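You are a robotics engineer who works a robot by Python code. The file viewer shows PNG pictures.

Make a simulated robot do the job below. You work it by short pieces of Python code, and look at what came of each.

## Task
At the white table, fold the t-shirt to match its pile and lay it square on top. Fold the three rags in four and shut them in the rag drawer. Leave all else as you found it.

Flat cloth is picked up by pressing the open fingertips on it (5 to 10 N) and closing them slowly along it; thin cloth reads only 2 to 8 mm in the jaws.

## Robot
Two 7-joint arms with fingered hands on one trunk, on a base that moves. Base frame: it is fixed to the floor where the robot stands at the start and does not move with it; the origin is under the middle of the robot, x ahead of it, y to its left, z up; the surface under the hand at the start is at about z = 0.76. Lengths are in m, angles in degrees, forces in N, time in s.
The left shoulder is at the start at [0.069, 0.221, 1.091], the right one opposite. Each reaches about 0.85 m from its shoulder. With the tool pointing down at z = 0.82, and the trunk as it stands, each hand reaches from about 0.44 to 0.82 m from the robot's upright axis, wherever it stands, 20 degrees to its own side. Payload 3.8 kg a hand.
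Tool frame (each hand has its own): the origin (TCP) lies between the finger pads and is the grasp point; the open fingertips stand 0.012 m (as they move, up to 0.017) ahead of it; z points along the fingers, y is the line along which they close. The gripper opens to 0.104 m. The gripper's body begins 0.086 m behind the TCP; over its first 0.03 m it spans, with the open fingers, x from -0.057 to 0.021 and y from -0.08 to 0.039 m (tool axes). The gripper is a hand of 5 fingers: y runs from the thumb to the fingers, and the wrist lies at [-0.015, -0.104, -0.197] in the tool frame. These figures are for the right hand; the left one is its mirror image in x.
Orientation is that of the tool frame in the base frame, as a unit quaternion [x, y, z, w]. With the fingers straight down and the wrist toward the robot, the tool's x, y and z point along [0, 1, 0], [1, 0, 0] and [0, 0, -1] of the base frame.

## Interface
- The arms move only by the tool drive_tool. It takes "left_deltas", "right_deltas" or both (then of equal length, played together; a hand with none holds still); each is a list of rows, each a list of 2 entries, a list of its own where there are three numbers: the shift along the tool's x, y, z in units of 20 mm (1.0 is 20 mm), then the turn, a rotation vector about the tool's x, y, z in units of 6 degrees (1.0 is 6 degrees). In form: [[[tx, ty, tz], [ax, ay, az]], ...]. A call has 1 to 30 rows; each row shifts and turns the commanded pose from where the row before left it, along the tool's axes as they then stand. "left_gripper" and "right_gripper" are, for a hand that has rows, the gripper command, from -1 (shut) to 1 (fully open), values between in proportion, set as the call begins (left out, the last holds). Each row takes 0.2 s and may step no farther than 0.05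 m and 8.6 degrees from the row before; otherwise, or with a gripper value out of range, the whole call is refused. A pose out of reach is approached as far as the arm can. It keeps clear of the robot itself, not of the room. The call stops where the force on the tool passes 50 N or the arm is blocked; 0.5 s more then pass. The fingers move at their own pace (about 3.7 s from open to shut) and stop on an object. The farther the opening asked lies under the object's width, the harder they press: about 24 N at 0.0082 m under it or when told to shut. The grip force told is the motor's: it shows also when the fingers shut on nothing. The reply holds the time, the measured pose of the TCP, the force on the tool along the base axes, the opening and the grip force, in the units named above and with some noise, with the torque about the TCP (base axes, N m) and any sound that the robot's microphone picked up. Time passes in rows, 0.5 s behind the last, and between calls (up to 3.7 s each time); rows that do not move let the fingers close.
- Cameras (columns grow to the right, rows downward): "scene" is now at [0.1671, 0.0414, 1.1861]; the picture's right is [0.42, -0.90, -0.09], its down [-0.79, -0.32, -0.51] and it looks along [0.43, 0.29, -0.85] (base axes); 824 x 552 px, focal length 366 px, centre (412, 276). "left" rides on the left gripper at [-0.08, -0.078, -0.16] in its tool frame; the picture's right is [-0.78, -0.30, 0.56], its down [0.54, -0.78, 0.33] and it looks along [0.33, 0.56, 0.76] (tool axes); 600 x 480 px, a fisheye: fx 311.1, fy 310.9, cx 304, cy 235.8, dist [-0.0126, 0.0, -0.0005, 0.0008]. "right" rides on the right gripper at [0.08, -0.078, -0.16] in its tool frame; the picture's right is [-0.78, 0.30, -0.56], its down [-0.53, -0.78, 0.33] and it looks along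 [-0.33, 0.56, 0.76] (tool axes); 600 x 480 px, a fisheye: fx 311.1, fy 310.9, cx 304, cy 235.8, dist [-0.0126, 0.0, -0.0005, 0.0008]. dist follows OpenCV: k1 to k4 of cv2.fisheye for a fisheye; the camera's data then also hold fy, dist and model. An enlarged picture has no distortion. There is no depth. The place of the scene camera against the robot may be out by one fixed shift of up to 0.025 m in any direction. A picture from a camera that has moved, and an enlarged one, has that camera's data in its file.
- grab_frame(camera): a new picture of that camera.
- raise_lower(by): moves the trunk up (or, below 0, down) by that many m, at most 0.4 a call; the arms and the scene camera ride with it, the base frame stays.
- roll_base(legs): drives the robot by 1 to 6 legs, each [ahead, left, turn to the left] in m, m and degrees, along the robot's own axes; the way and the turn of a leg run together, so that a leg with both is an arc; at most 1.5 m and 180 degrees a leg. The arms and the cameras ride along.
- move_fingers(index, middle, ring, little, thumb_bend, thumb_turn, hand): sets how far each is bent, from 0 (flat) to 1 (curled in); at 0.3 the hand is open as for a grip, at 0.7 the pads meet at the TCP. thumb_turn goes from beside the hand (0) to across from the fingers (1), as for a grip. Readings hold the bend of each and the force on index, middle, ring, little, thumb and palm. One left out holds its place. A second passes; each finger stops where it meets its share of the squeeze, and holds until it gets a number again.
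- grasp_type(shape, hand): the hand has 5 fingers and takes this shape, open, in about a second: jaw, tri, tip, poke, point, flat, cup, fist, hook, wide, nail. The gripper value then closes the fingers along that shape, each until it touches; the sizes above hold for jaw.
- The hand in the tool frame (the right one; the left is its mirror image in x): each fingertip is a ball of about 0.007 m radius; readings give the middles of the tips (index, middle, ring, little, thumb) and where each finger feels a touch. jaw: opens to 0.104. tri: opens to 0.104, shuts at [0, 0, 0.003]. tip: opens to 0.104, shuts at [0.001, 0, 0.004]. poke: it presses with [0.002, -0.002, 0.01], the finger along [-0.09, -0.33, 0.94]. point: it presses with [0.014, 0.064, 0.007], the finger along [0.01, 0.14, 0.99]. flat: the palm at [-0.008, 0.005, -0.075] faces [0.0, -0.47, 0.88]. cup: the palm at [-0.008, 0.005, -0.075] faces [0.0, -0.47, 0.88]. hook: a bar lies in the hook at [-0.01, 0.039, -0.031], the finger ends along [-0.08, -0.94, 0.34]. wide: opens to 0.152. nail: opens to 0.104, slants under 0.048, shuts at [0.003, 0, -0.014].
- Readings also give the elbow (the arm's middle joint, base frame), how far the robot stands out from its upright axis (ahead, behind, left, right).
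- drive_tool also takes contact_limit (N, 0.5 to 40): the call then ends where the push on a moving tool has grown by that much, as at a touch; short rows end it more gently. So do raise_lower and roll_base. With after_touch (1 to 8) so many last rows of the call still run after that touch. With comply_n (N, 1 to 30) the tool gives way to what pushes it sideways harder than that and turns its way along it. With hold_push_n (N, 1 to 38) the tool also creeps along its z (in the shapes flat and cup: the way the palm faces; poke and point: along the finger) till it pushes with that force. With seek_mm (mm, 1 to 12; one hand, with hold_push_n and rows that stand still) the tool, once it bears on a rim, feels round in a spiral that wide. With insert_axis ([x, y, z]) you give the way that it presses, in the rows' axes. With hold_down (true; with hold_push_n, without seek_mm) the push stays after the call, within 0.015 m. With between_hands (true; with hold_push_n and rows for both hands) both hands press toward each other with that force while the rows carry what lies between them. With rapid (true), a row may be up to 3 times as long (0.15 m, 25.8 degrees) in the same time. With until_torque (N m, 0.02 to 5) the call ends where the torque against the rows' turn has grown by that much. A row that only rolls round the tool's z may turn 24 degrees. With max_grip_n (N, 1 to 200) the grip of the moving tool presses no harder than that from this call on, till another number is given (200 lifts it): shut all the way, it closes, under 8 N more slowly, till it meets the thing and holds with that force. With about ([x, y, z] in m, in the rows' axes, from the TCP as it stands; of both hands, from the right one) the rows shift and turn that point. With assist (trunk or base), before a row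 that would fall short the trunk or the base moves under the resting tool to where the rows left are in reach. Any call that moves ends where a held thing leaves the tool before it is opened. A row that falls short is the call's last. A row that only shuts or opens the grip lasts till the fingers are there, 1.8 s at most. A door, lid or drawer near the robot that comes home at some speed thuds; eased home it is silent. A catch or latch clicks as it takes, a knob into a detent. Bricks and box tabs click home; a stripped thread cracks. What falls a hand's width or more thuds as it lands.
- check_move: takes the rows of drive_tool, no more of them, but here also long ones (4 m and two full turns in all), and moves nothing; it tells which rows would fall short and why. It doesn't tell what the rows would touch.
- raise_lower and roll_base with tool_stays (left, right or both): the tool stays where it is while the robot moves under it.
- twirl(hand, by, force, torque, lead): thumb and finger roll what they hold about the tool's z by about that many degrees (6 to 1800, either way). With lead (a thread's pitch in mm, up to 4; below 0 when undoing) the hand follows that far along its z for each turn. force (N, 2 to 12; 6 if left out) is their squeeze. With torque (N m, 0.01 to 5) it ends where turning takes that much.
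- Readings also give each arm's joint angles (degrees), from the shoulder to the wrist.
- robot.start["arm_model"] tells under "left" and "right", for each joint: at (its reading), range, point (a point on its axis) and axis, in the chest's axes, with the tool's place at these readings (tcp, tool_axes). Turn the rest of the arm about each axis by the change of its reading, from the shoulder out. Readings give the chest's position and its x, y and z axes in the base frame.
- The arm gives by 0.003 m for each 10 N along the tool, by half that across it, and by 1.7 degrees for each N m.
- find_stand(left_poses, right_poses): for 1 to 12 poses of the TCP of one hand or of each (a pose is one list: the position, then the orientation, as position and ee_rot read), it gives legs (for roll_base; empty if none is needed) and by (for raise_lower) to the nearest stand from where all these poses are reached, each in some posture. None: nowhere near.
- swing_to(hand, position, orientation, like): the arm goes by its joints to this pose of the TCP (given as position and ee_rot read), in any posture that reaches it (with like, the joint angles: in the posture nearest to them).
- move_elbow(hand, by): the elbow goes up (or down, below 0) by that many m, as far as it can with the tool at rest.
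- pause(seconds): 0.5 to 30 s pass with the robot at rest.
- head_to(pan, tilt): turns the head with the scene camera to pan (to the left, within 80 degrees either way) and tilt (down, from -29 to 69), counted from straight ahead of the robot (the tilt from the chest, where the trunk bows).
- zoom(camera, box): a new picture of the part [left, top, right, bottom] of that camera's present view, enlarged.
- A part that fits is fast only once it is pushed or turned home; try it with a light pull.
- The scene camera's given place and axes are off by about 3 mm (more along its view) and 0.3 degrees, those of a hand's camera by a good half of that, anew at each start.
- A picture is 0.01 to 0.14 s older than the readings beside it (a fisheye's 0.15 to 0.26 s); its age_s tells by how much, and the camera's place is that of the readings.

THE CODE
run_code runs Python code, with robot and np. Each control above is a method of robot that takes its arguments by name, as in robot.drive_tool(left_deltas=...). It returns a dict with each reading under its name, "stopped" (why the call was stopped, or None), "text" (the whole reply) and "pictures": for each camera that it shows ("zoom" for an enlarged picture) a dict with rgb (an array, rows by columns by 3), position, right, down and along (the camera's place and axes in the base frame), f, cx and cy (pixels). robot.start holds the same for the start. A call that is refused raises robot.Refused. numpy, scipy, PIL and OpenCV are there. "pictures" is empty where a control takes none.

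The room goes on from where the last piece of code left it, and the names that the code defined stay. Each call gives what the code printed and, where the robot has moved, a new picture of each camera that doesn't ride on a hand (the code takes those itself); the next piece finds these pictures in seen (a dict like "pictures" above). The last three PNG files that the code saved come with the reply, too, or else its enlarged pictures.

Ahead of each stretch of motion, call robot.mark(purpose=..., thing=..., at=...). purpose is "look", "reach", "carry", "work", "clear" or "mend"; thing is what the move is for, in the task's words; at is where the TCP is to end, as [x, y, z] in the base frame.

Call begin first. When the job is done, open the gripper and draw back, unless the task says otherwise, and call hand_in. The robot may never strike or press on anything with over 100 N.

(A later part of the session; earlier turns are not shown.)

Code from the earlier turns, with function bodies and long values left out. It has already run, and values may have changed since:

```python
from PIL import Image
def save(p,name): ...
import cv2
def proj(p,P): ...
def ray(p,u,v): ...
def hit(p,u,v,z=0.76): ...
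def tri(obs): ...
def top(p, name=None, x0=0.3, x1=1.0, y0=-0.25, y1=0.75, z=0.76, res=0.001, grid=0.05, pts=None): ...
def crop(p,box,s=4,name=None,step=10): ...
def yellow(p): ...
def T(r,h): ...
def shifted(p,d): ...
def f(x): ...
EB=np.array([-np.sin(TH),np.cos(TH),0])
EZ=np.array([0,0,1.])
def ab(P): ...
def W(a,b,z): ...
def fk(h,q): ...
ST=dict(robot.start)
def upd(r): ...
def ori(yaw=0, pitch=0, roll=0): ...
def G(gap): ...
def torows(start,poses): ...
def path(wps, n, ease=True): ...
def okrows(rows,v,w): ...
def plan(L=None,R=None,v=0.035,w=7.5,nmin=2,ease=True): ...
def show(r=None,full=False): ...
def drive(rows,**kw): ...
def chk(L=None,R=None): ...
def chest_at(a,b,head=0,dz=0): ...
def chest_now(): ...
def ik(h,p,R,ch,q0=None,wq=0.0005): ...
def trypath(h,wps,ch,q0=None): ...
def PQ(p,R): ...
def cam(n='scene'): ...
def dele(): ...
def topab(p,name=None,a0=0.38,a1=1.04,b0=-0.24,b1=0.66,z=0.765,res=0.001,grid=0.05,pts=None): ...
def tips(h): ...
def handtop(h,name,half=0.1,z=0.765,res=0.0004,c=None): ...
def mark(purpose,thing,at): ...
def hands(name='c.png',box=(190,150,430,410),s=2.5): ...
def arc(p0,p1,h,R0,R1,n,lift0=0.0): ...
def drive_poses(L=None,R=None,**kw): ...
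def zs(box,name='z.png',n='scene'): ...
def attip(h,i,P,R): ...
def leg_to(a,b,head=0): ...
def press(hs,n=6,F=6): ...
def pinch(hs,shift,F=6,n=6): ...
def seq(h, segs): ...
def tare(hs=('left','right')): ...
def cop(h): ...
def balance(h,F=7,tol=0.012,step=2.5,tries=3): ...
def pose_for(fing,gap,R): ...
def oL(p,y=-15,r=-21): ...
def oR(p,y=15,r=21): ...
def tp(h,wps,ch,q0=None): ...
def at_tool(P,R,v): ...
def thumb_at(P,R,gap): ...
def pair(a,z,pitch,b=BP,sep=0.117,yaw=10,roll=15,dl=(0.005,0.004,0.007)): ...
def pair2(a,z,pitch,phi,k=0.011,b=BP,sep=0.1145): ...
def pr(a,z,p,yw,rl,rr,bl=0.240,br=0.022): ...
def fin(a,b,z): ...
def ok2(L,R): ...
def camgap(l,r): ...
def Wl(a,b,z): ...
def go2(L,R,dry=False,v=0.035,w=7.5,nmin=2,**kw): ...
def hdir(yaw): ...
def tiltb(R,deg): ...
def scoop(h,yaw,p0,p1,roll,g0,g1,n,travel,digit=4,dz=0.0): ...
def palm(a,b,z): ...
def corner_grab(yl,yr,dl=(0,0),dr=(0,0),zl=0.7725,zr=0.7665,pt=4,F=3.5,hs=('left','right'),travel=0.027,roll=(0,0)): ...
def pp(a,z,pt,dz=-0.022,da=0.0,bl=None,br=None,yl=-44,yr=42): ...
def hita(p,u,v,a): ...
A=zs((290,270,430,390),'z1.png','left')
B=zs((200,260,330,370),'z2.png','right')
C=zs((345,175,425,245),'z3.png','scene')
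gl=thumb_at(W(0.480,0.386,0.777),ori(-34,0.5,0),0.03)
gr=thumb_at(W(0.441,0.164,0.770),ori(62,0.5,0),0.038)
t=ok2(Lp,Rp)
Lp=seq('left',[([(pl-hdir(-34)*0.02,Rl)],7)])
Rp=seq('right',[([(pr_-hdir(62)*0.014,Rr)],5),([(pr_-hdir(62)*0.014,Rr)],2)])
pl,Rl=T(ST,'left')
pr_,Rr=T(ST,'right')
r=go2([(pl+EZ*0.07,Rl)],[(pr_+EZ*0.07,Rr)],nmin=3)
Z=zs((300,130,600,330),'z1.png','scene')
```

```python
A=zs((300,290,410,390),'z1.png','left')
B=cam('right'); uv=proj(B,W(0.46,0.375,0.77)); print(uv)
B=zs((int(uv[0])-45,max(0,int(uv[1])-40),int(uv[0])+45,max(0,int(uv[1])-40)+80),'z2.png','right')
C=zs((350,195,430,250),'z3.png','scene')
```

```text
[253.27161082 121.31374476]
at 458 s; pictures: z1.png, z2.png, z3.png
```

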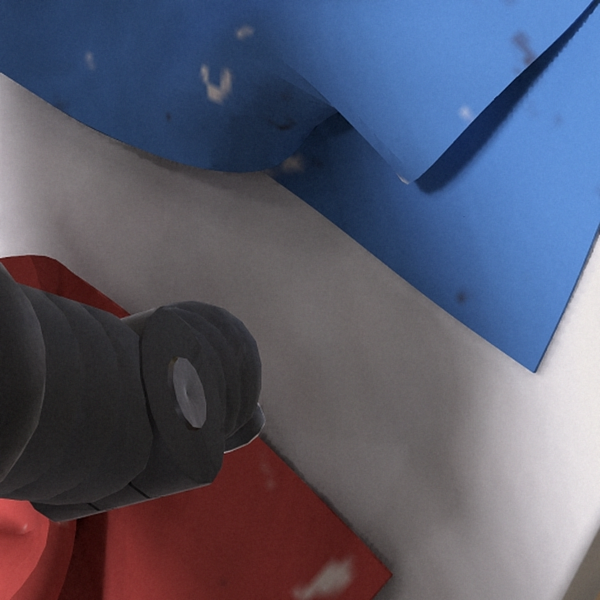

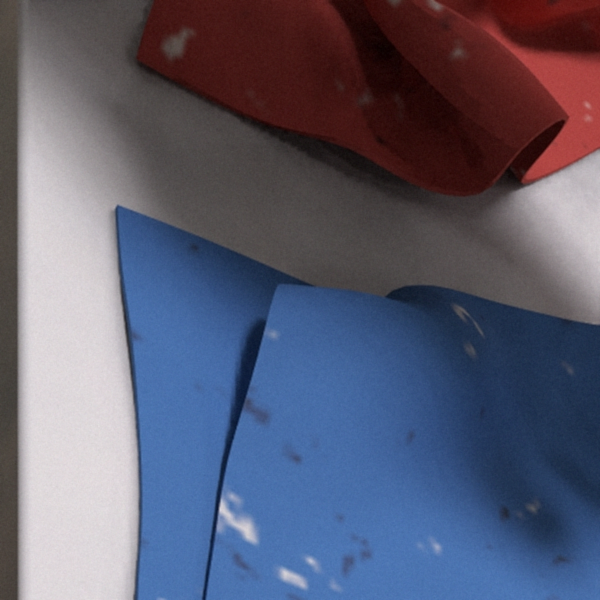

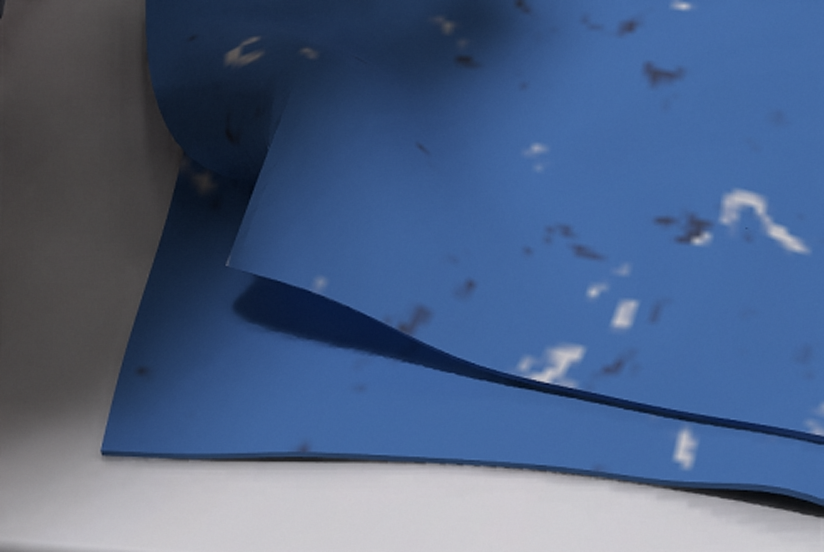

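```python
for o in ([(A,409,183),(B,276,285),(C,227,265)],[(A,464,113),(B,272,333),(C,319,284)],[(A,523,48),(B,256,408),(C,414,320)],[(A,536,372),(B,117,207),(C,102,454)],[(A,215,85),(B,466,315),(C,243,52)]):
    X,res=tri(o); print(np.round(ab(X),4),res)
    X,res=tri([o[0],o[2]]); print('   ',np.round(ab(X),4),res)
```

```text
[0.4567 0.3832 0.7693] [0.0036 0.0045 0.0016]
    [0.4633 0.3844 0.7621] [0.0006 0.0006]
[0.4536 0.3694 0.7714] [0.0034 0.0038 0.0013]
    [0.4602 0.3702 0.7633] [0.0003 0.0003]
[0.4519 0.3561 0.7669] [0.0033 0.0037 0.0013]
    [0.4579 0.3564 0.7596] [0.0002 0.0002]
[0.4308 0.3981 0.7587] [0.0031 0.0036 0.0015]
    [0.4355 0.3993 0.7528] [0.0009 0.0009]
[0.4915 0.3861 0.7752] [0.0036 0.0038 0.0015]
    [0.5021 0.3881 0.7632] [0.0005 0.0005]
at 458 s; pictures: none, as the robot has not moved
```

```python
mark('mend','blue rag',W(0.47,0.40,0.785))
Rt=ori(-20,20,-8); gl_=0.05
def th(a,b,z): return thumb_at(W(a+0.005,b+0.005,z),Rt,gl_)
gr=thumb_at(W(0.475,0.205,0.770),ori(62,0.5,0),0.067)
Lp=seq('left',[([th(0.436,0.369,0.80)],4),([th(0.437,0.368,0.779)],3)]); Rp=seq('right',[([(gr[0]+EZ*0.025,gr[1])],4),([gr],3)])
print(camgap(th(0.47,0.365,0.777),gr),np.linalg.norm(th(0.47,0.365,0.777)[0]-gr[0]))
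t=ok2(Lp,Rp); print(t[:60])
r=drive_poses(Lp,Rp,left_gripper=G(gl_))
r=press(['right'],3,3); show(r)
print(np.round([ab(t) for t in tips('left')],4))
A=zs((260,270,400,390),'z1.png','left')
C=zs((340,185,440,255),'z3.png','scene')
```

```text
(np.float64(0.14636666349174776), np.float64(0.1436491410770778)) 0.1212700899418118
every row is in reach
left fingertips at the last pose, as n
left ab [0.4698 0.3635 0.7923] rot [-18.4 -11.   21.1] F [0.3, 0.1, 0.3] gap 0.0492 gf 0.1 ff [0.1, 0.0, 0.1, 0.1, 0.0, 0.0] q [24.2, 52.0, -36.6, 128.7, 20.6, -47.6, 42.6]
right ab [0.4949 0.2407 0.7711] rot [ -0.4   0.1 -61.8] F [-0.1, 0.4, 2.6] gap 0.0673 gf 0.0 ff [0.1, 0.0, 0.0, 0.0, 0.1, 0.0] q [81.3, 41.0, -85.5, 101.1, 74.0, -46.7, -1.8]
t 461.1 base [-0.0459, 0.2608, 5.2] chest [-0.0154, 0.2611, 1.1002]
[[0.4973 0.3472 0.8009]
 [0.5041 0.3617 0.7985]
 [0.5097 0.3773 0.8005]
 [0.5141 0.3948 0.8097]
 [0.4425 0.3732 0.7789]]
at 461 s; pictures: scene, z1.png, z3.png
```

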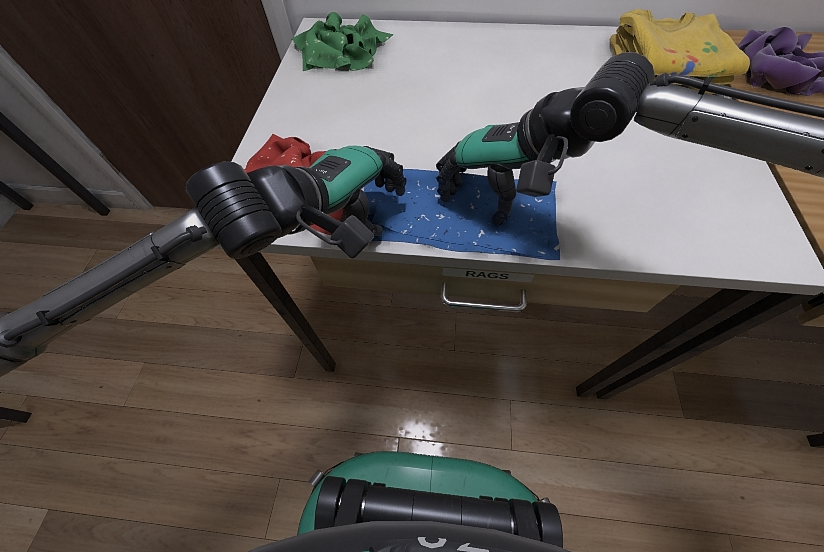

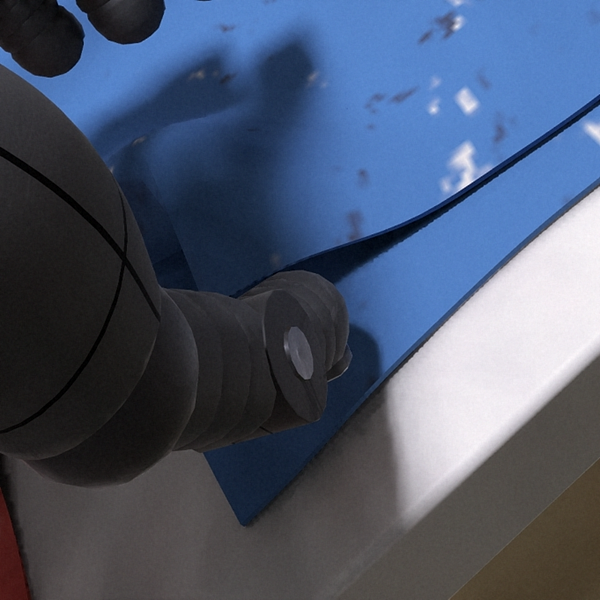

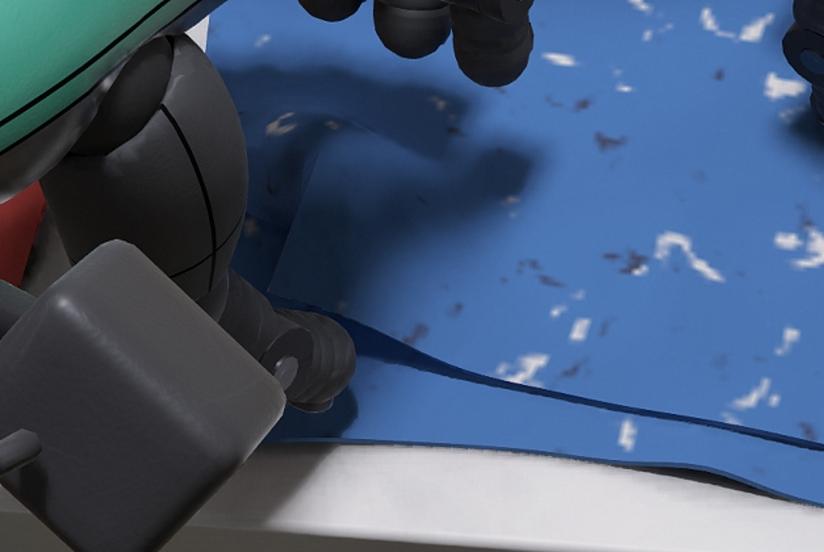

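```python
Lp=seq('left',[([th(0.441,0.367,0.7735)],2),([th(0.470,0.364,0.7735)],4)])
r=drive_poses(Lp,None); show(r)
A=zs((260,250,420,390),'z1.png','left')
C=zs((340,175,440,255),'z3.png','scene')
```

```text
left ab [0.5027 0.3591 0.788 ] rot [-18.5 -11.6  21.1] F [0.2, -0.4, 0.2] gap 0.0494 gf 0.0 ff [0.0, 0.0, 0.0, 0.0, 0.1, 0.0] q [29.4, 47.9, -38.6, 121.7, 23.7, -46.4, 38.8]
right ab [0.4949 0.2407 0.771 ] rot [ -0.3   0.1 -61.8] F [-0.1, 0.2, 2.5] gap 0.0673 gf 0.1 ff [0.1, 0.0, 0.0, 0.0, 0.0, 0.1] q [81.3, 41.0, -85.5, 101.1, 74.0, -46.8, -1.7]
t 462.7 base [-0.0459, 0.2608, 5.2] chest [-0.0153, 0.261, 1.1002]
at 463 s; pictures: scene, z1.png, z3.png
```

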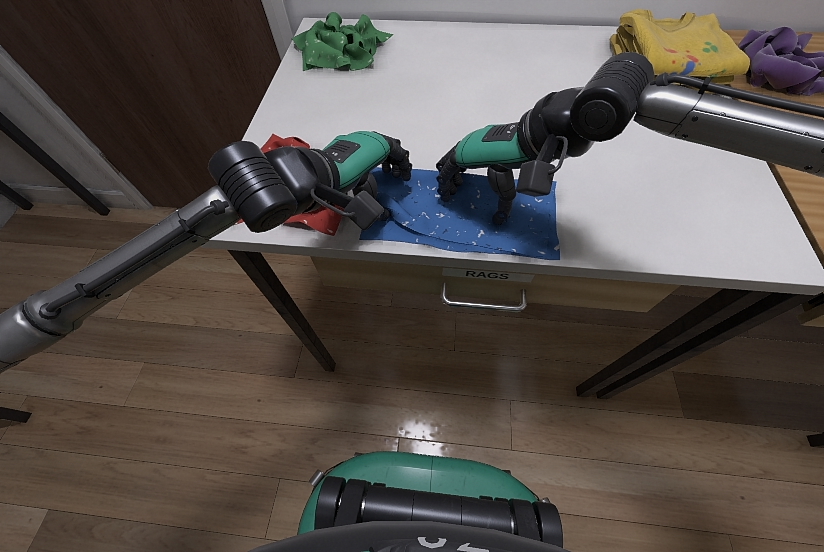

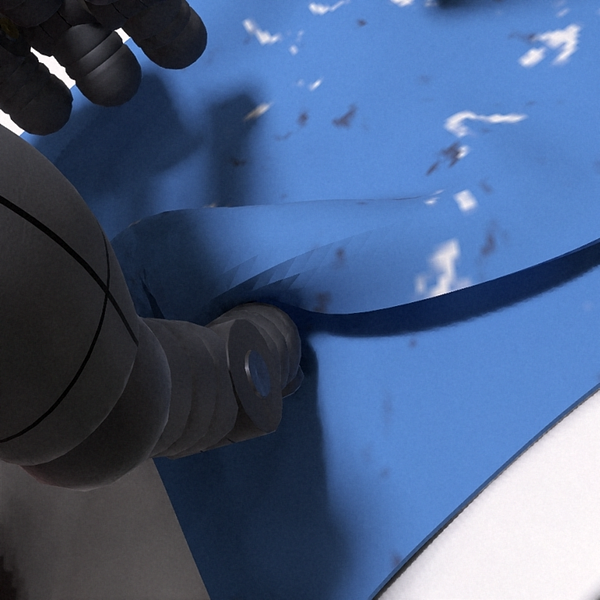

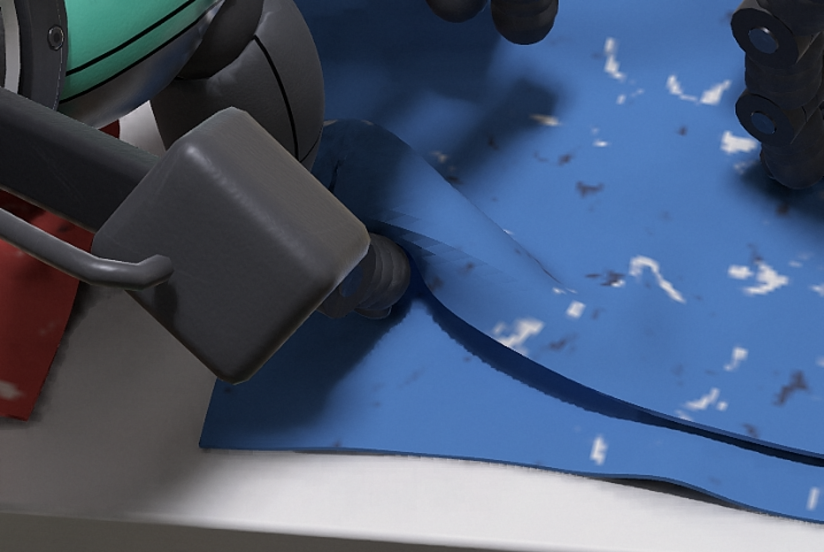

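```python
B=cam('right'); uv=proj(B,W(0.475,0.365,0.775)); print(uv)
B=zs((int(uv[0])-70,max(0,int(uv[1])-60),int(uv[0])+70,max(0,int(uv[1])-60)+120),'z2.png','right')
```

```text
[260.86862862 123.98069935]
at 463 s; pictures: z2.png
```

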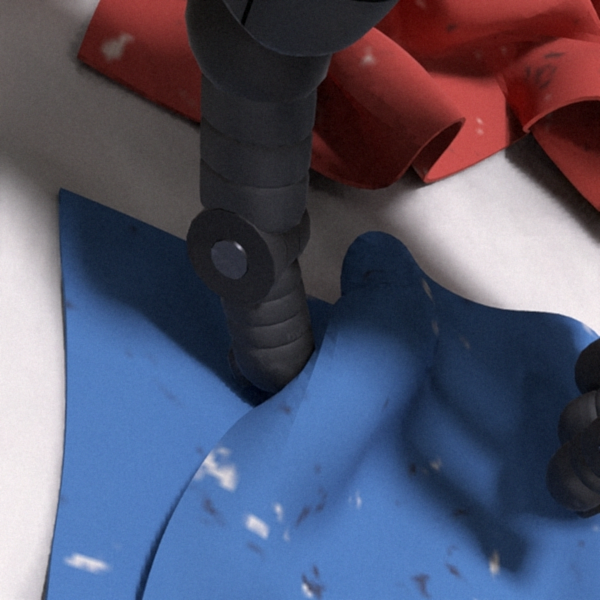

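```python
Lp=seq('left',[([th(0.477,0.365,0.779),th(0.484,0.364,0.789),th(0.490,0.362,0.799)],6)])
r=drive_poses(Lp,None); show(r)
A=zs((260,250,420,390),'z1.png','left')
B=cam('right'); uv=proj(B,W(0.485,0.365,0.785))
B=zs((int(uv[0])-70,max(0,int(uv[1])-60),int(uv[0])+70,max(0,int(uv[1])-60)+120),'z2.png','right')
```

```text
left ab [0.5217 0.3577 0.8126] rot [-18.5 -11.6  21.1] F [0.3, -0.2, 0.2] gap 0.0494 gf 0.0 ff [0.0, 0.0, 0.0, 0.1, 0.0, 0.0] q [34.7, 46.5, -38.5, 120.1, 28.1, -49.4, 36.7]
right ab [0.4947 0.2405 0.771 ] rot [ -0.3   0.1 -61.8] F [-0.3, 0.2, 2.5] gap 0.0669 gf 0.0 ff [0.0, 0.0, 0.0, 0.0, 0.0, 0.1] q [81.3, 41.0, -85.5, 101.1, 74.0, -46.8, -1.8]
t 464.3 base [-0.0459, 0.2608, 5.2] chest [-0.0154, 0.2609, 1.1002]
at 464 s; pictures: scene, z1.png, z2.png
```

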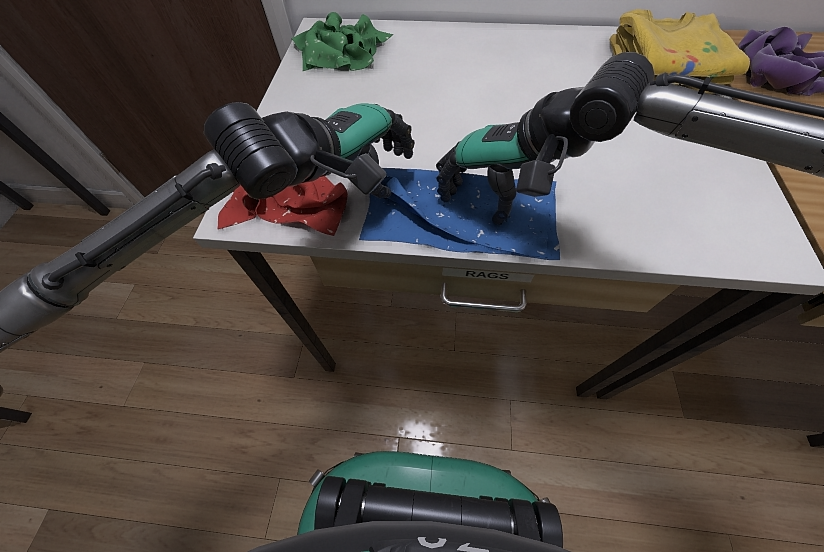

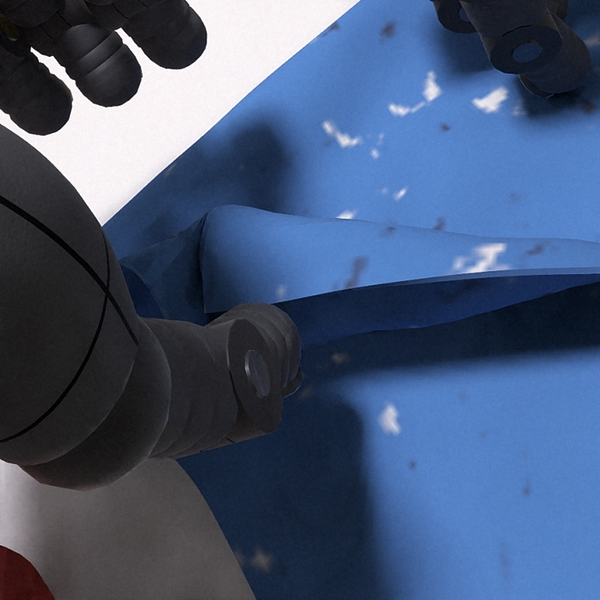

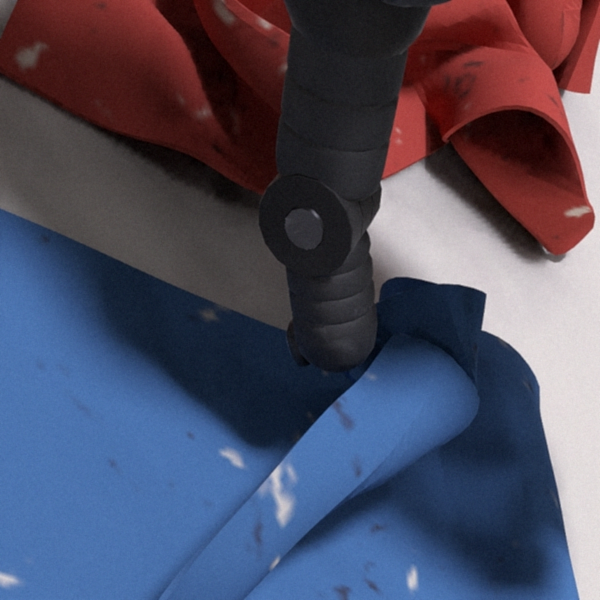

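```python
for o in ([(A,356,272),(B,343,413)],[(A,482,258),(B,280,490)],[(A,389,418),(B,232,458)],[(A,281,293),(B,375,372)],[(A,230,206),(B,470,385)]):
    X,res=tri(o); print(np.round(ab(X),4),res)
print(np.round(ab(tips('left')[4]),4))
C=zs((345,155,445,245),'z3.png','scene')
```

```text
[0.4898 0.3446 0.7929] [0.0047 0.0047]
[0.4779 0.327  0.7888] [0.0048 0.0048]
[0.4867 0.3576 0.7567] [0.0052 0.0052]
[0.4981 0.3572 0.7924] [0.0043 0.0043]
[0.514  0.3542 0.8009] [0.0045 0.0045]
[0.493  0.368  0.7996]
at 464 s; pictures: z3.png
```

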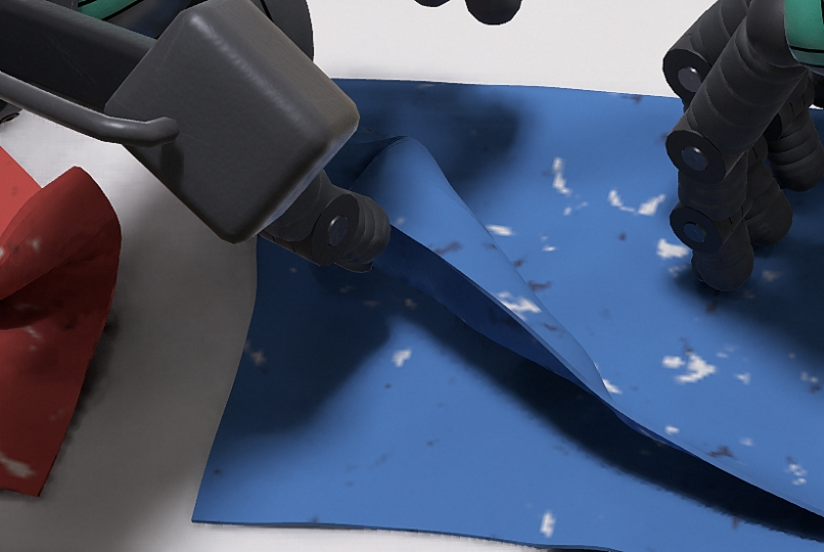

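```python
def bright(p,name,g=0.5):
    im=np.asarray(p['rgb']).astype(np.float32)[...,2]; im=cv2.GaussianBlur(im,(0,0),1.2)
    Image.fromarray((255*np.clip(im/200,0,1)**g).astype(np.uint8)).save(name)
A=robot.zoom(camera='left',box=[275,285,375,365])['pictures']['zoom']; bright(A,'z1.png')
B=cam('right'); uv=proj(B,W(0.505,0.37,0.79))
B=robot.zoom(camera='right',box=[int(uv[0])-40,int(uv[1])-40,int(uv[0])+40,int(uv[1])+40])['pictures']['zoom']; bright(B,'z2.png')
C=shifted(robot.zoom(camera='scene',box=[360,165,430,225])['pictures']['zoom'],dele()); bright(C,'z3.png')
```

```text
at 464 s; pictures: z1.png, z2.png, z3.png
```

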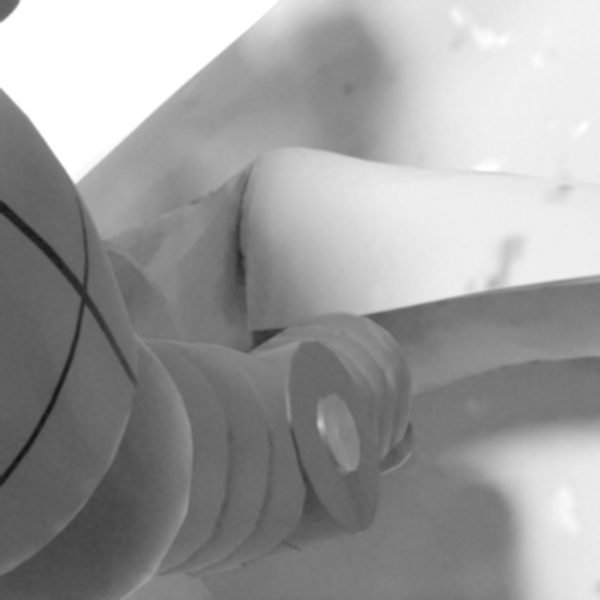

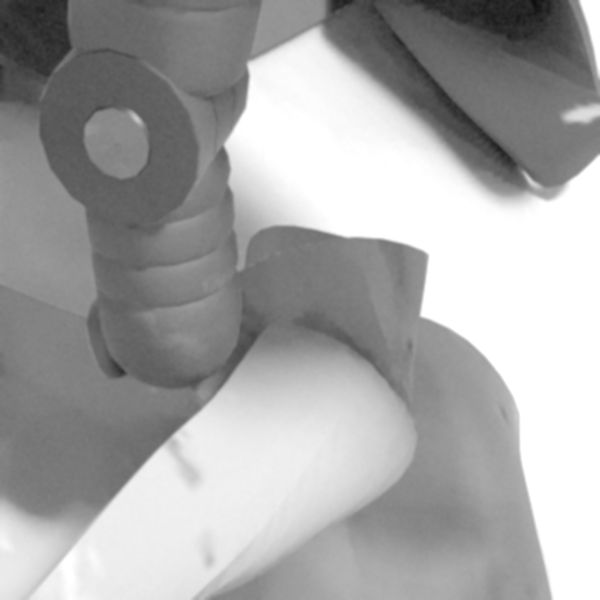

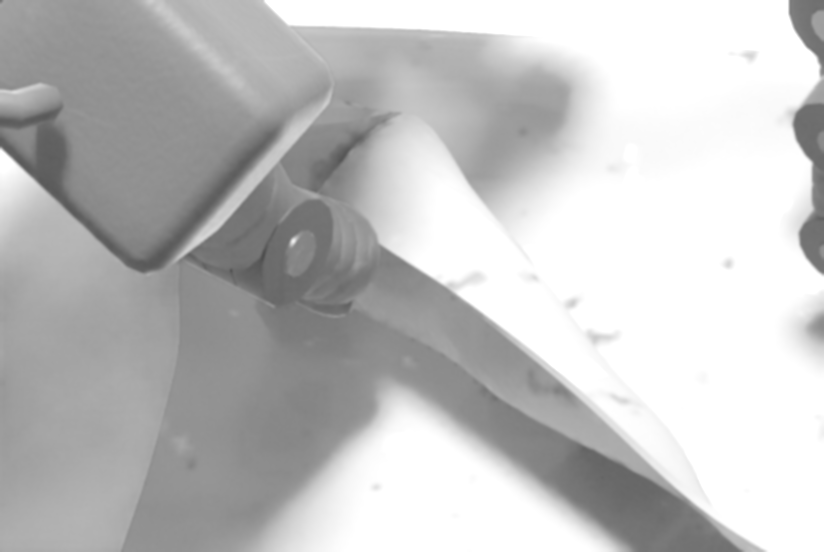

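```python
for z in (0.772,0.78,0.787,0.794): print(z,np.round(ab(hit(A,298,548,z)),4),np.round(proj(B,hit(A,298,548,z)+W(0.004,-0.004,-0.007))),np.round(proj(C,hit(A,298,548,z)-W(0.005,0.005,0.007))))
A2=robot.zoom(camera='left',box=[290,325,350,380])['pictures']['zoom']; 
im=np.mean([np.asarray(robot.zoom(camera='left',box=[290,325,350,380])['pictures']['zoom']['rgb']).astype(np.float32) for _ in range(6)],0)
Image.fromarray((255*np.clip(im/110,0,1)**0.7).astype(np.uint8)).save('z1.png')
im=np.mean([np.asarray(robot.zoom(camera='scene',box=[355,180,405,220])['pictures']['zoom']['rgb']).astype(np.float32) for _ in range(6)],0)
Image.fromarray((255*np.clip(im/130,0,1)**0.7).astype(np.uint8)).save('z3.png')
im=np.mean([np.asarray(robot.zoom(camera='right',box=[int(uv[0])-45,int(uv[1])-25,int(uv[0])+20,int(uv[1])+35])['pictures']['zoom']['rgb']).astype(np.float32) for _ in range(6)],0)
Image.fromarray((255*np.clip(im/130,0,1)**0.7).astype(np.uint8)).save('z2.png')
```

```text
0.772 [0.5014 0.3834 0.772 ] [188. 390.] [262. 353.]
0.78 [0.4959 0.3818 0.78  ] [184. 346.] [261. 346.]
0.787 [0.491  0.3805 0.787 ] [180. 305.] [261. 340.]
0.794 [0.4861 0.3791 0.794 ] [176. 261.] [260. 334.]
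at 464 s; pictures: z1.png, z3.png, z2.png
```

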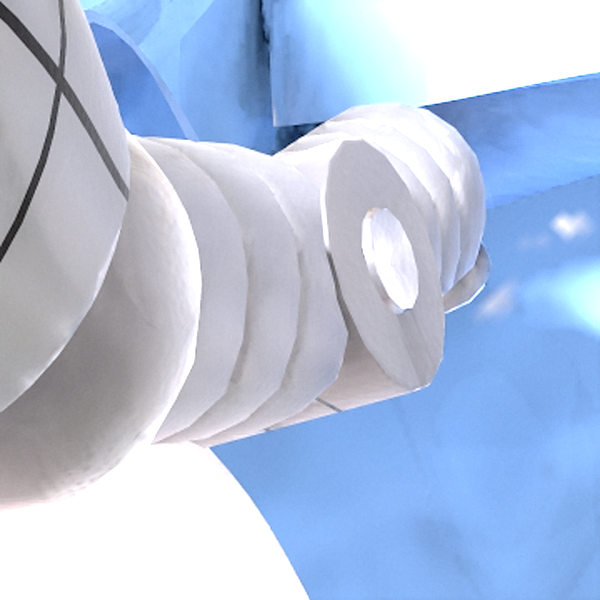

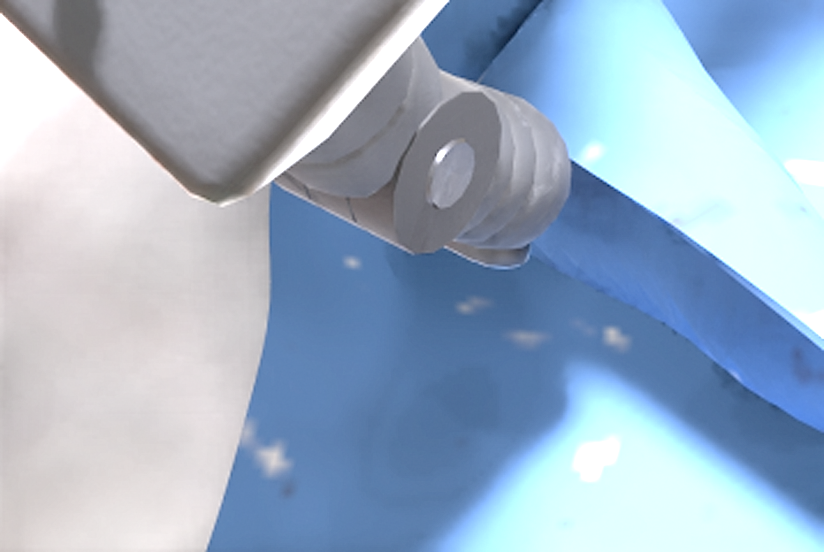

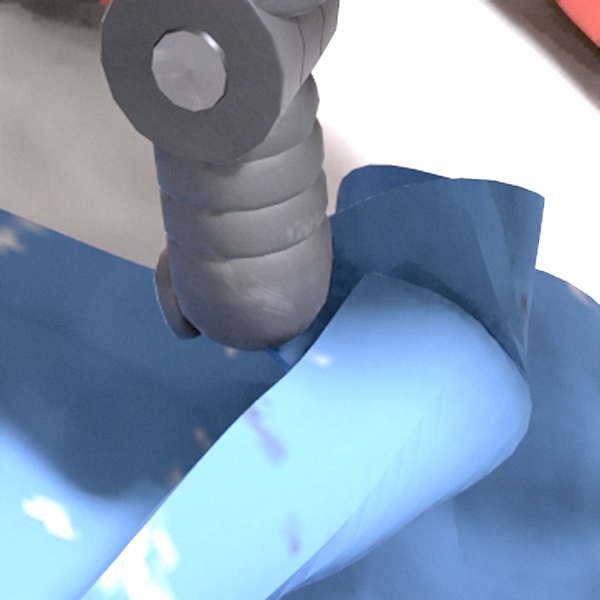

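```python
Lp=seq('left',[([th(0.494,0.368,0.79),th(0.494,0.371,0.775)],5)])
r=drive_poses(Lp,None); show(r)
def avg(n,box,name,k=4,s=130):
    ps=[robot.zoom(camera=n,box=[int(x) for x in box])['pictures']['zoom'] for _ in range(k)]
    im=np.mean([np.asarray(p['rgb']).astype(np.float32) for p in ps],0)
    Image.fromarray((255*np.clip(im/s,0,1)**0.7).astype(np.uint8)).save(name)
    return shifted(ps[0],dele()) if n=='scene' else ps[0]
A=avg('left',[270,285,380,385],'z1.png',s=200)
uv=proj(cam('right'),W(0.495,0.37,0.775)); B=avg('right',[uv[0]-45,uv[1]-45,uv[0]+45,uv[1]+45],'z2.png',s=200)
```

```text
left ab [0.5265 0.3666 0.7885] rot [-18.4 -11.1  21.1] F [0.2, 0.0, 0.2] gap 0.0494 gf 0.1 ff [0.0, 0.0, 0.1, 0.0, 0.0, 0.1] q [33.2, 46.6, -39.1, 117.0, 27.4, -45.7, 35.4]
right ab [0.4947 0.2405 0.771 ] rot [ -0.3   0.1 -61.8] F [-0.3, 0.0, 2.8] gap 0.0669 gf 0.0 ff [0.1, 0.1, 0.0, 0.0, 0.1, 0.1] q [81.3, 41.0, -85.5, 101.1, 74.0, -46.8, -1.8]
t 465.5 base [-0.0459, 0.2608, 5.2] chest [-0.0154, 0.261, 1.1001]
at 466 s; pictures: scene, z1.png, z2.png
```

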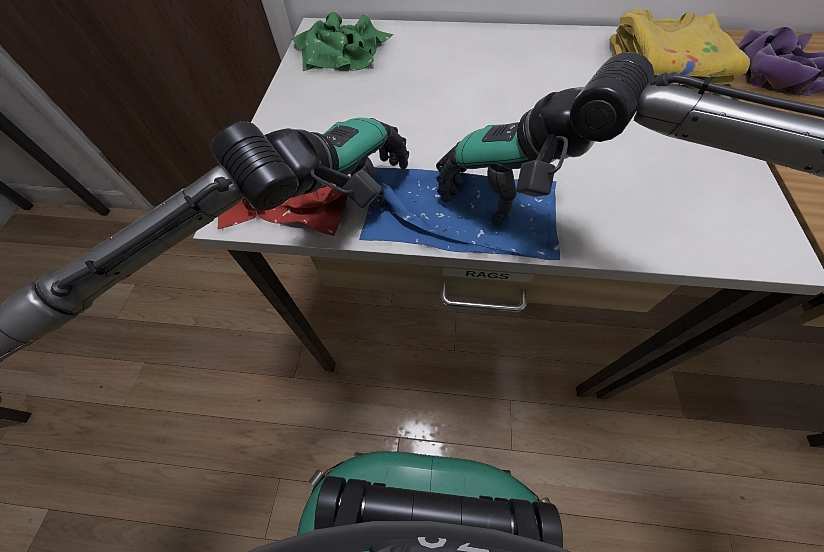

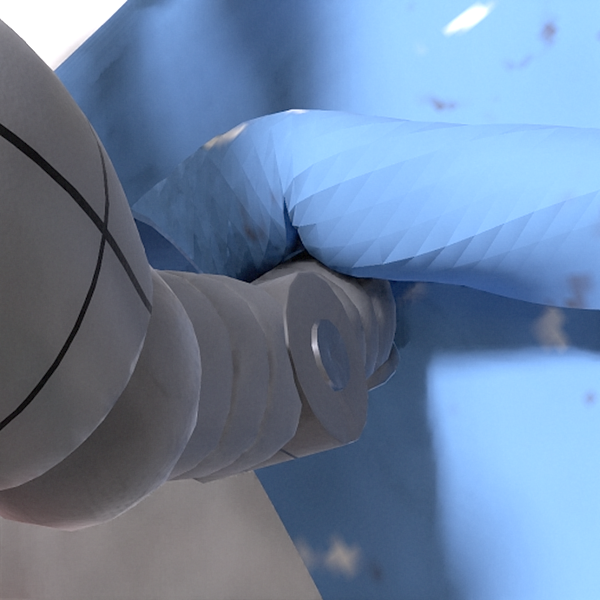

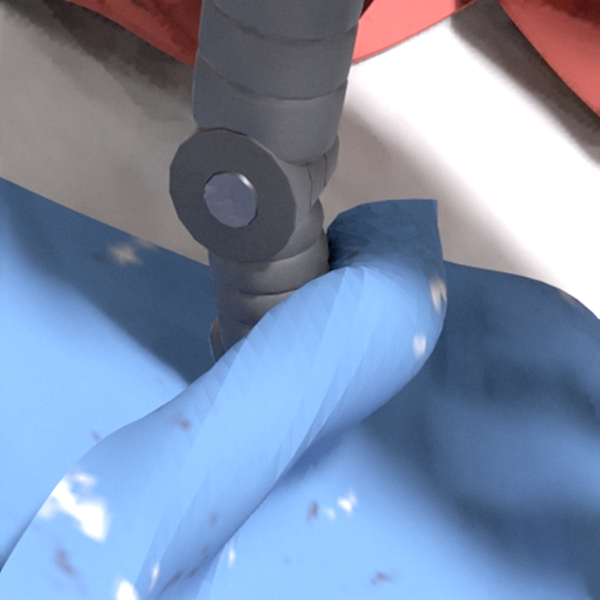

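```python
def hbox(h,pose,gap):
    sx=1 if h=='right' else -1
    X=np.linspace(-0.058,0.024,6)*sx; Y=np.linspace(-max(0.05,gap/2+0.016),max(0.045,gap/2+0.022),8); Zz=np.linspace(-0.129,0.0,8)
    P=np.array(np.meshgrid(X,Y,Zz)).reshape(3,-1).T
    return pose[0]+pose[1].apply(P)
from scipy.spatial.distance import cdist
def hgap(l,r,gl,gr): return cdist(hbox('left',l,gl),hbox('right',r,gr)).min()
Rn=ori(-24,1.2,-5); tp_=tips('left')[4]
P1=attip('left',4,tp_-EZ*0.001,Rn)
print(hgap(T(ST,'left'),T(ST,'right'),0.05,0.067),hgap(P1,T(ST,'right'),0.05,0.067),camgap(P1,T(ST,'right')))
```

```text
0.047756246861692705 0.04593086676512919 (np.float64(0.1341429136584898), np.float64(0.12759803158528935))
at 466 s; pictures: none, as the robot has not moved
```

```python
Lp=seq('left',[([attip('left',4,tp_-EZ*0.0005,ori(-22,10,-6)),P1],4)])
r=drive_poses(Lp,None); tare(['left'])
r=press(['left'],3,3); show(r); print(cop('left')); print(np.round([ab(t) for t in tips('left')],4))
pl,Rl=T(ST,'left')
Lp=seq('left',[([(pl-hdir(-24)*0.025,ori(-24,1.6,-5))],9)])
r=drive_poses(Lp,None,left_gripper=G(0.1),hold_push_n=3); show(r); print(cop('left')); print(np.round([ab(t) for t in tips('left')],4))
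A=avg('left',[230,230,450,440],'z1.png',s=230)
uv=proj(cam('right'),W(0.48,0.37,0.775)); B=avg('right',[uv[0]-70,uv[1]-60,uv[0]+70,uv[1]+60],'z2.png',s=230)
```

```text
left ab [0.5279 0.3636 0.7775] rot [-0.  -5.2 24.5] F [0.6, -0.3, 2.9] gap 0.0498 gf 0.0 ff [0.0, 0.1, 0.1, 0.0, 0.0, 0.1] q [49.1, 41.0, -46.4, 107.1, 43.9, -65.5, 25.3]
right ab [0.4946 0.2405 0.7708] rot [ -0.3   0.1 -61.8] F [-0.1, 0.4, 2.9] gap 0.0663 gf 0.1 ff [0.0, 0.0, 0.0, 0.0, 0.0, 0.1] q [81.4, 41.0, -85.5, 101.1, 74.0, -46.8, -1.7]
t 468.6 base [-0.0459, 0.2608, 5.2] chest [-0.0153, 0.2609, 1.0993]
[ 0.114  -0.1879  0.0721]
[[0.5551 0.3448 0.7752]
 [0.5619 0.3591 0.7727]
 [0.5696 0.3739 0.7759]
 [0.578  0.3894 0.7861]
 [0.4978 0.3773 0.7752]]
left ab [0.5051 0.3743 0.7758] rot [-0.4 -5.  24. ] F [1.5, -0.8, 2.8] gap 0.0977 gf 0.1 ff [0.0, 0.8, 0.1, 0.0, 0.0, 0.0] q [45.5, 45.1, -45.2, 112.8, 43.0, -64.9, 27.8]
right ab [0.4947 0.2405 0.7708] rot [ -0.4   0.1 -61.8] F [-0.2, 0.5, 2.5] gap 0.0657 gf 0.0 ff [0.0, 0.0, 0.1, 0.1, 0.0, 0.0] q [81.3, 41.0, -85.5, 101.2, 74.0, -46.8, -1.7]
t 470.9 base [-0.046, 0.2608, 5.2] chest [-0.0153, 0.2608, 1.0993]
[-0.5393  1.3429 -0.0606]
[[0.5551 0.3449 0.7742]
 [0.5604 0.3614 0.7723]
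 [0.5679 0.3758 0.7747]
 [0.5745 0.3926 0.7918]
 [0.4533 0.3968 0.7732]]
at 471 s; pictures: scene, z1.png, z2.png
```

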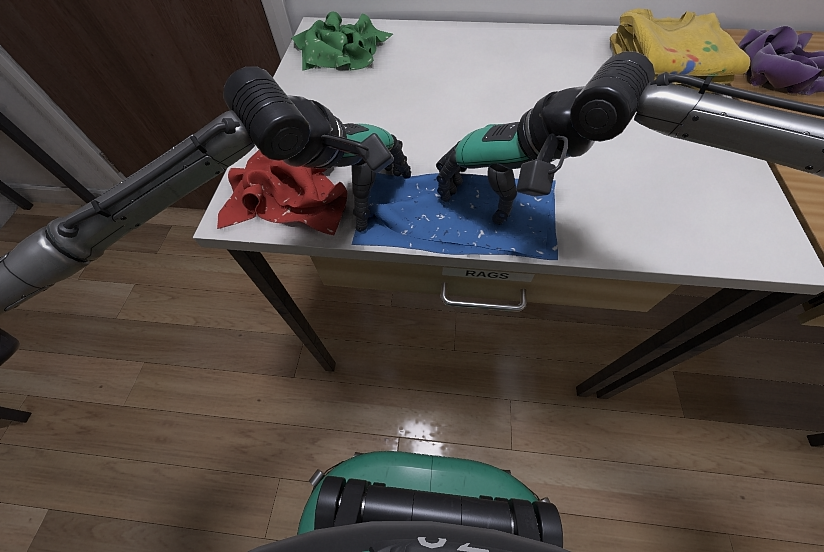

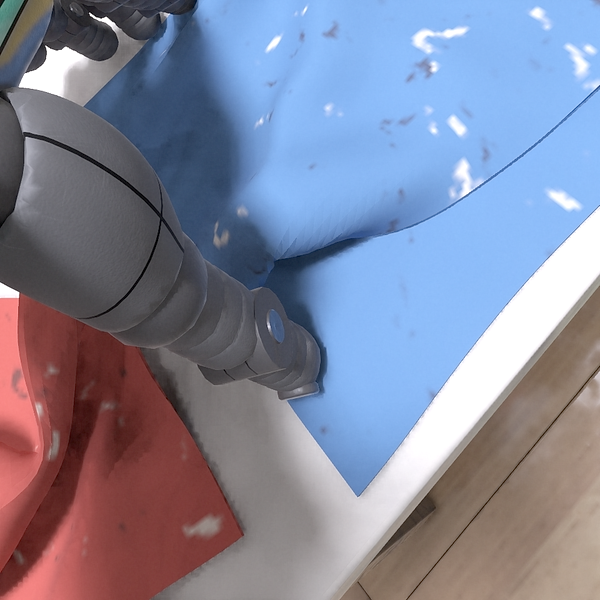

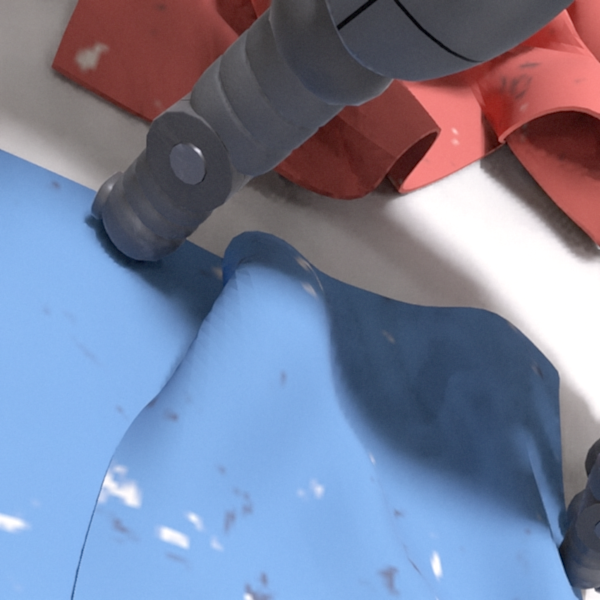

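```python
mark('mend','blue rag',W(0.44,0.145,0.772))
pr_,Rr=T(ST,'right')
gr=thumb_at(W(0.428,0.132,0.788),ori(48,1.5,0),0.026)
Rp=seq('right',[([(pr_+EZ*0.018-EB*0.01,Rr)],2),([gr],6)])
r=drive_poses(None,Rp,right_gripper=G(0.026)); show(r)
p=cam('right'); topab(p,None)
Bs=[cam('right') for _ in range(4)]; p=dict(Bs[0]); p['rgb']=np.clip(np.mean([np.asarray(b['rgb']).astype(float) for b in Bs],0)*1.5,0,255)
topab(p,'h2.png',0.39,0.50,0.09,0.21,0.765,0.00016,0.01,[ab(t) for t in tips('right')])
Z=zs((480,190,600,280),'z1.png','scene')
```

```text
left ab [0.505  0.3745 0.7758] rot [-0.8 -5.1 23.6] F [-0.2, 0.1, 4.4] gap 0.0925 gf 0.1 ff [0.0, 2.6, 0.0, 0.0, 0.1, 0.0] q [45.2, 45.2, -45.1, 113.2, 42.4, -64.8, 28.5]
right ab [0.441  0.1467 0.7901] rot [ -1.6   0.7 -48.1] F [0.2, 0.2, -0.3] gap 0.0276 gf 0.1 ff [0.1, 0.0, 0.0, 0.0, 0.0, 0.0] q [77.3, 64.4, -82.7, 123.2, 63.1, -45.6, 15.6]
t 473.1 base [-0.0459, 0.2608, 5.3] chest [-0.0153, 0.261, 1.0993]
at 474 s; pictures: scene, h2.png, z1.png
```

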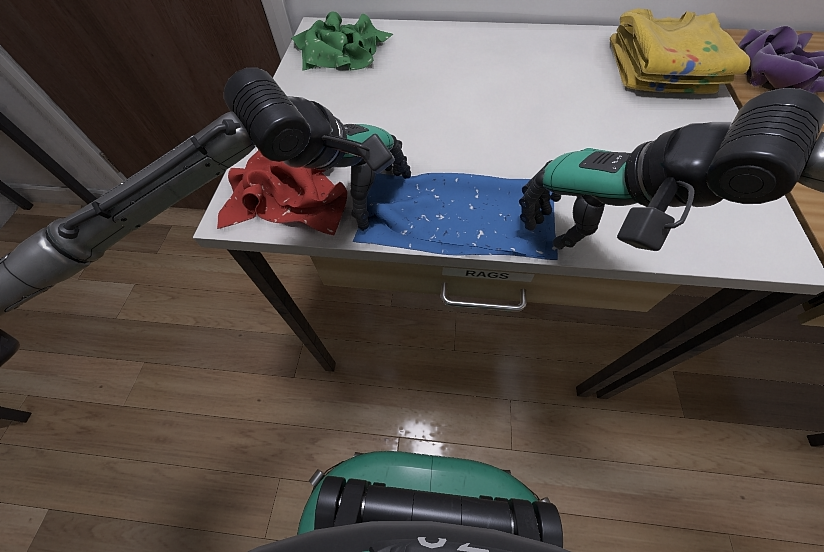

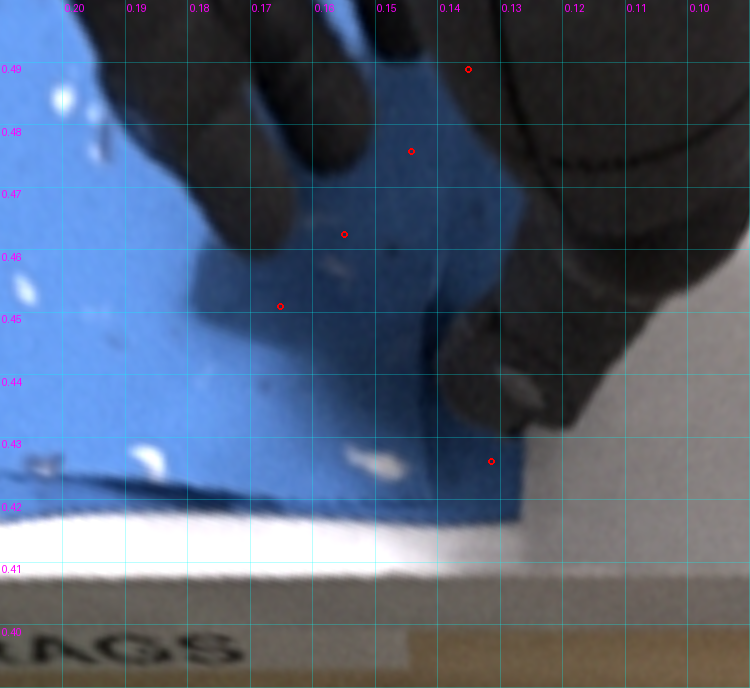

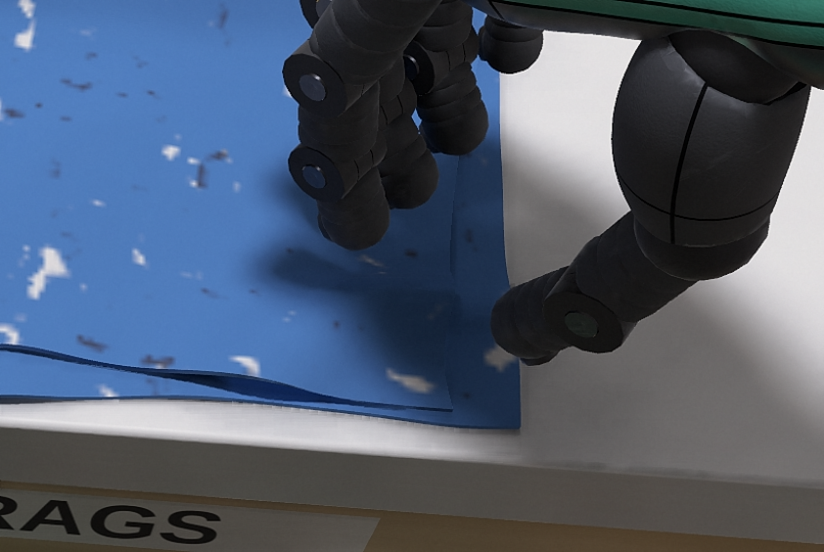

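```python
pr_,Rr=T(ST,'right')
r=drive_poses(None,seq('right',[([(pr_-EZ*0.017+EB*0.002,Rr)],3)])); tare(['right'])
r=press(['right'],3,3); show(r); print(cop('right'))
pr_,Rr=T(ST,'right')
Rp=seq('right',[([(pr_+hdir(48)*0.025,ori(48,1.0,0))],9)])
r=drive_poses(None,Rp,right_gripper=G(0.078),hold_push_n=3); show(r); print(cop('right'))
print(np.round([ab(t) for t in tips('right')],4))
Z=zs((330,150,600,290),'z1.png','scene')
B=avg('right',[150,200,400,420],'z2.png',s=220)
```

```text
left ab [0.5049 0.3747 0.7758] rot [-0.8 -5.1 23.5] F [0.4, 0.5, 4.0] gap 0.0923 gf 0.0 ff [0.1, 2.0, 0.0, 0.0, 0.1, 0.0] q [45.2, 45.2, -45.2, 113.1, 42.3, -64.9, 28.5]
right ab [0.4409 0.1483 0.7714] rot [ -1.6   0.5 -48.2] F [-0.3, 0.0, 4.3] gap 0.0277 gf 0.0 ff [0.1, 0.0, 0.0, 0.0, 0.0, 0.0] q [75.2, 63.3, -83.5, 121.7, 60.4, -43.9, 16.1]
t 478.5 base [-0.046, 0.2608, 5.3] chest [-0.0157, 0.261, 1.0994]
[ 1.1000e-03 -1.5300e-02  4.7165e+00]
left ab [0.5046 0.374  0.7758] rot [-0.5 -5.2 23.6] F [0.4, -0.3, 3.8] gap 0.0923 gf 0.2 ff [0.0, 1.4, 0.0, 0.1, 0.0, 0.0] q [45.3, 45.1, -45.2, 113.0, 42.4, -65.0, 28.5]
right ab [0.4587 0.1672 0.7701] rot [ -0.9   0.5 -48.2] F [-1.0, -0.4, 3.9] gap 0.077 gf 0.1 ff [0.0, 0.0, 0.0, 0.0, 2.7, 0.1] q [75.9, 57.7, -83.1, 117.2, 60.8, -45.9, 16.5]
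t 480.9 base [-0.046, 0.2608, 5.2] chest [-0.0157, 0.2608, 1.0993]
[-3.4000e-03 -1.1900e-02  4.3246e+00]
[[0.485  0.2056 0.7669]
 [0.4986 0.1936 0.767 ]
 [0.5106 0.1831 0.7709]
 [0.5217 0.1727 0.7849]
 [0.4276 0.1335 0.7666]]
at 482 s; pictures: scene, z1.png, z2.png
```

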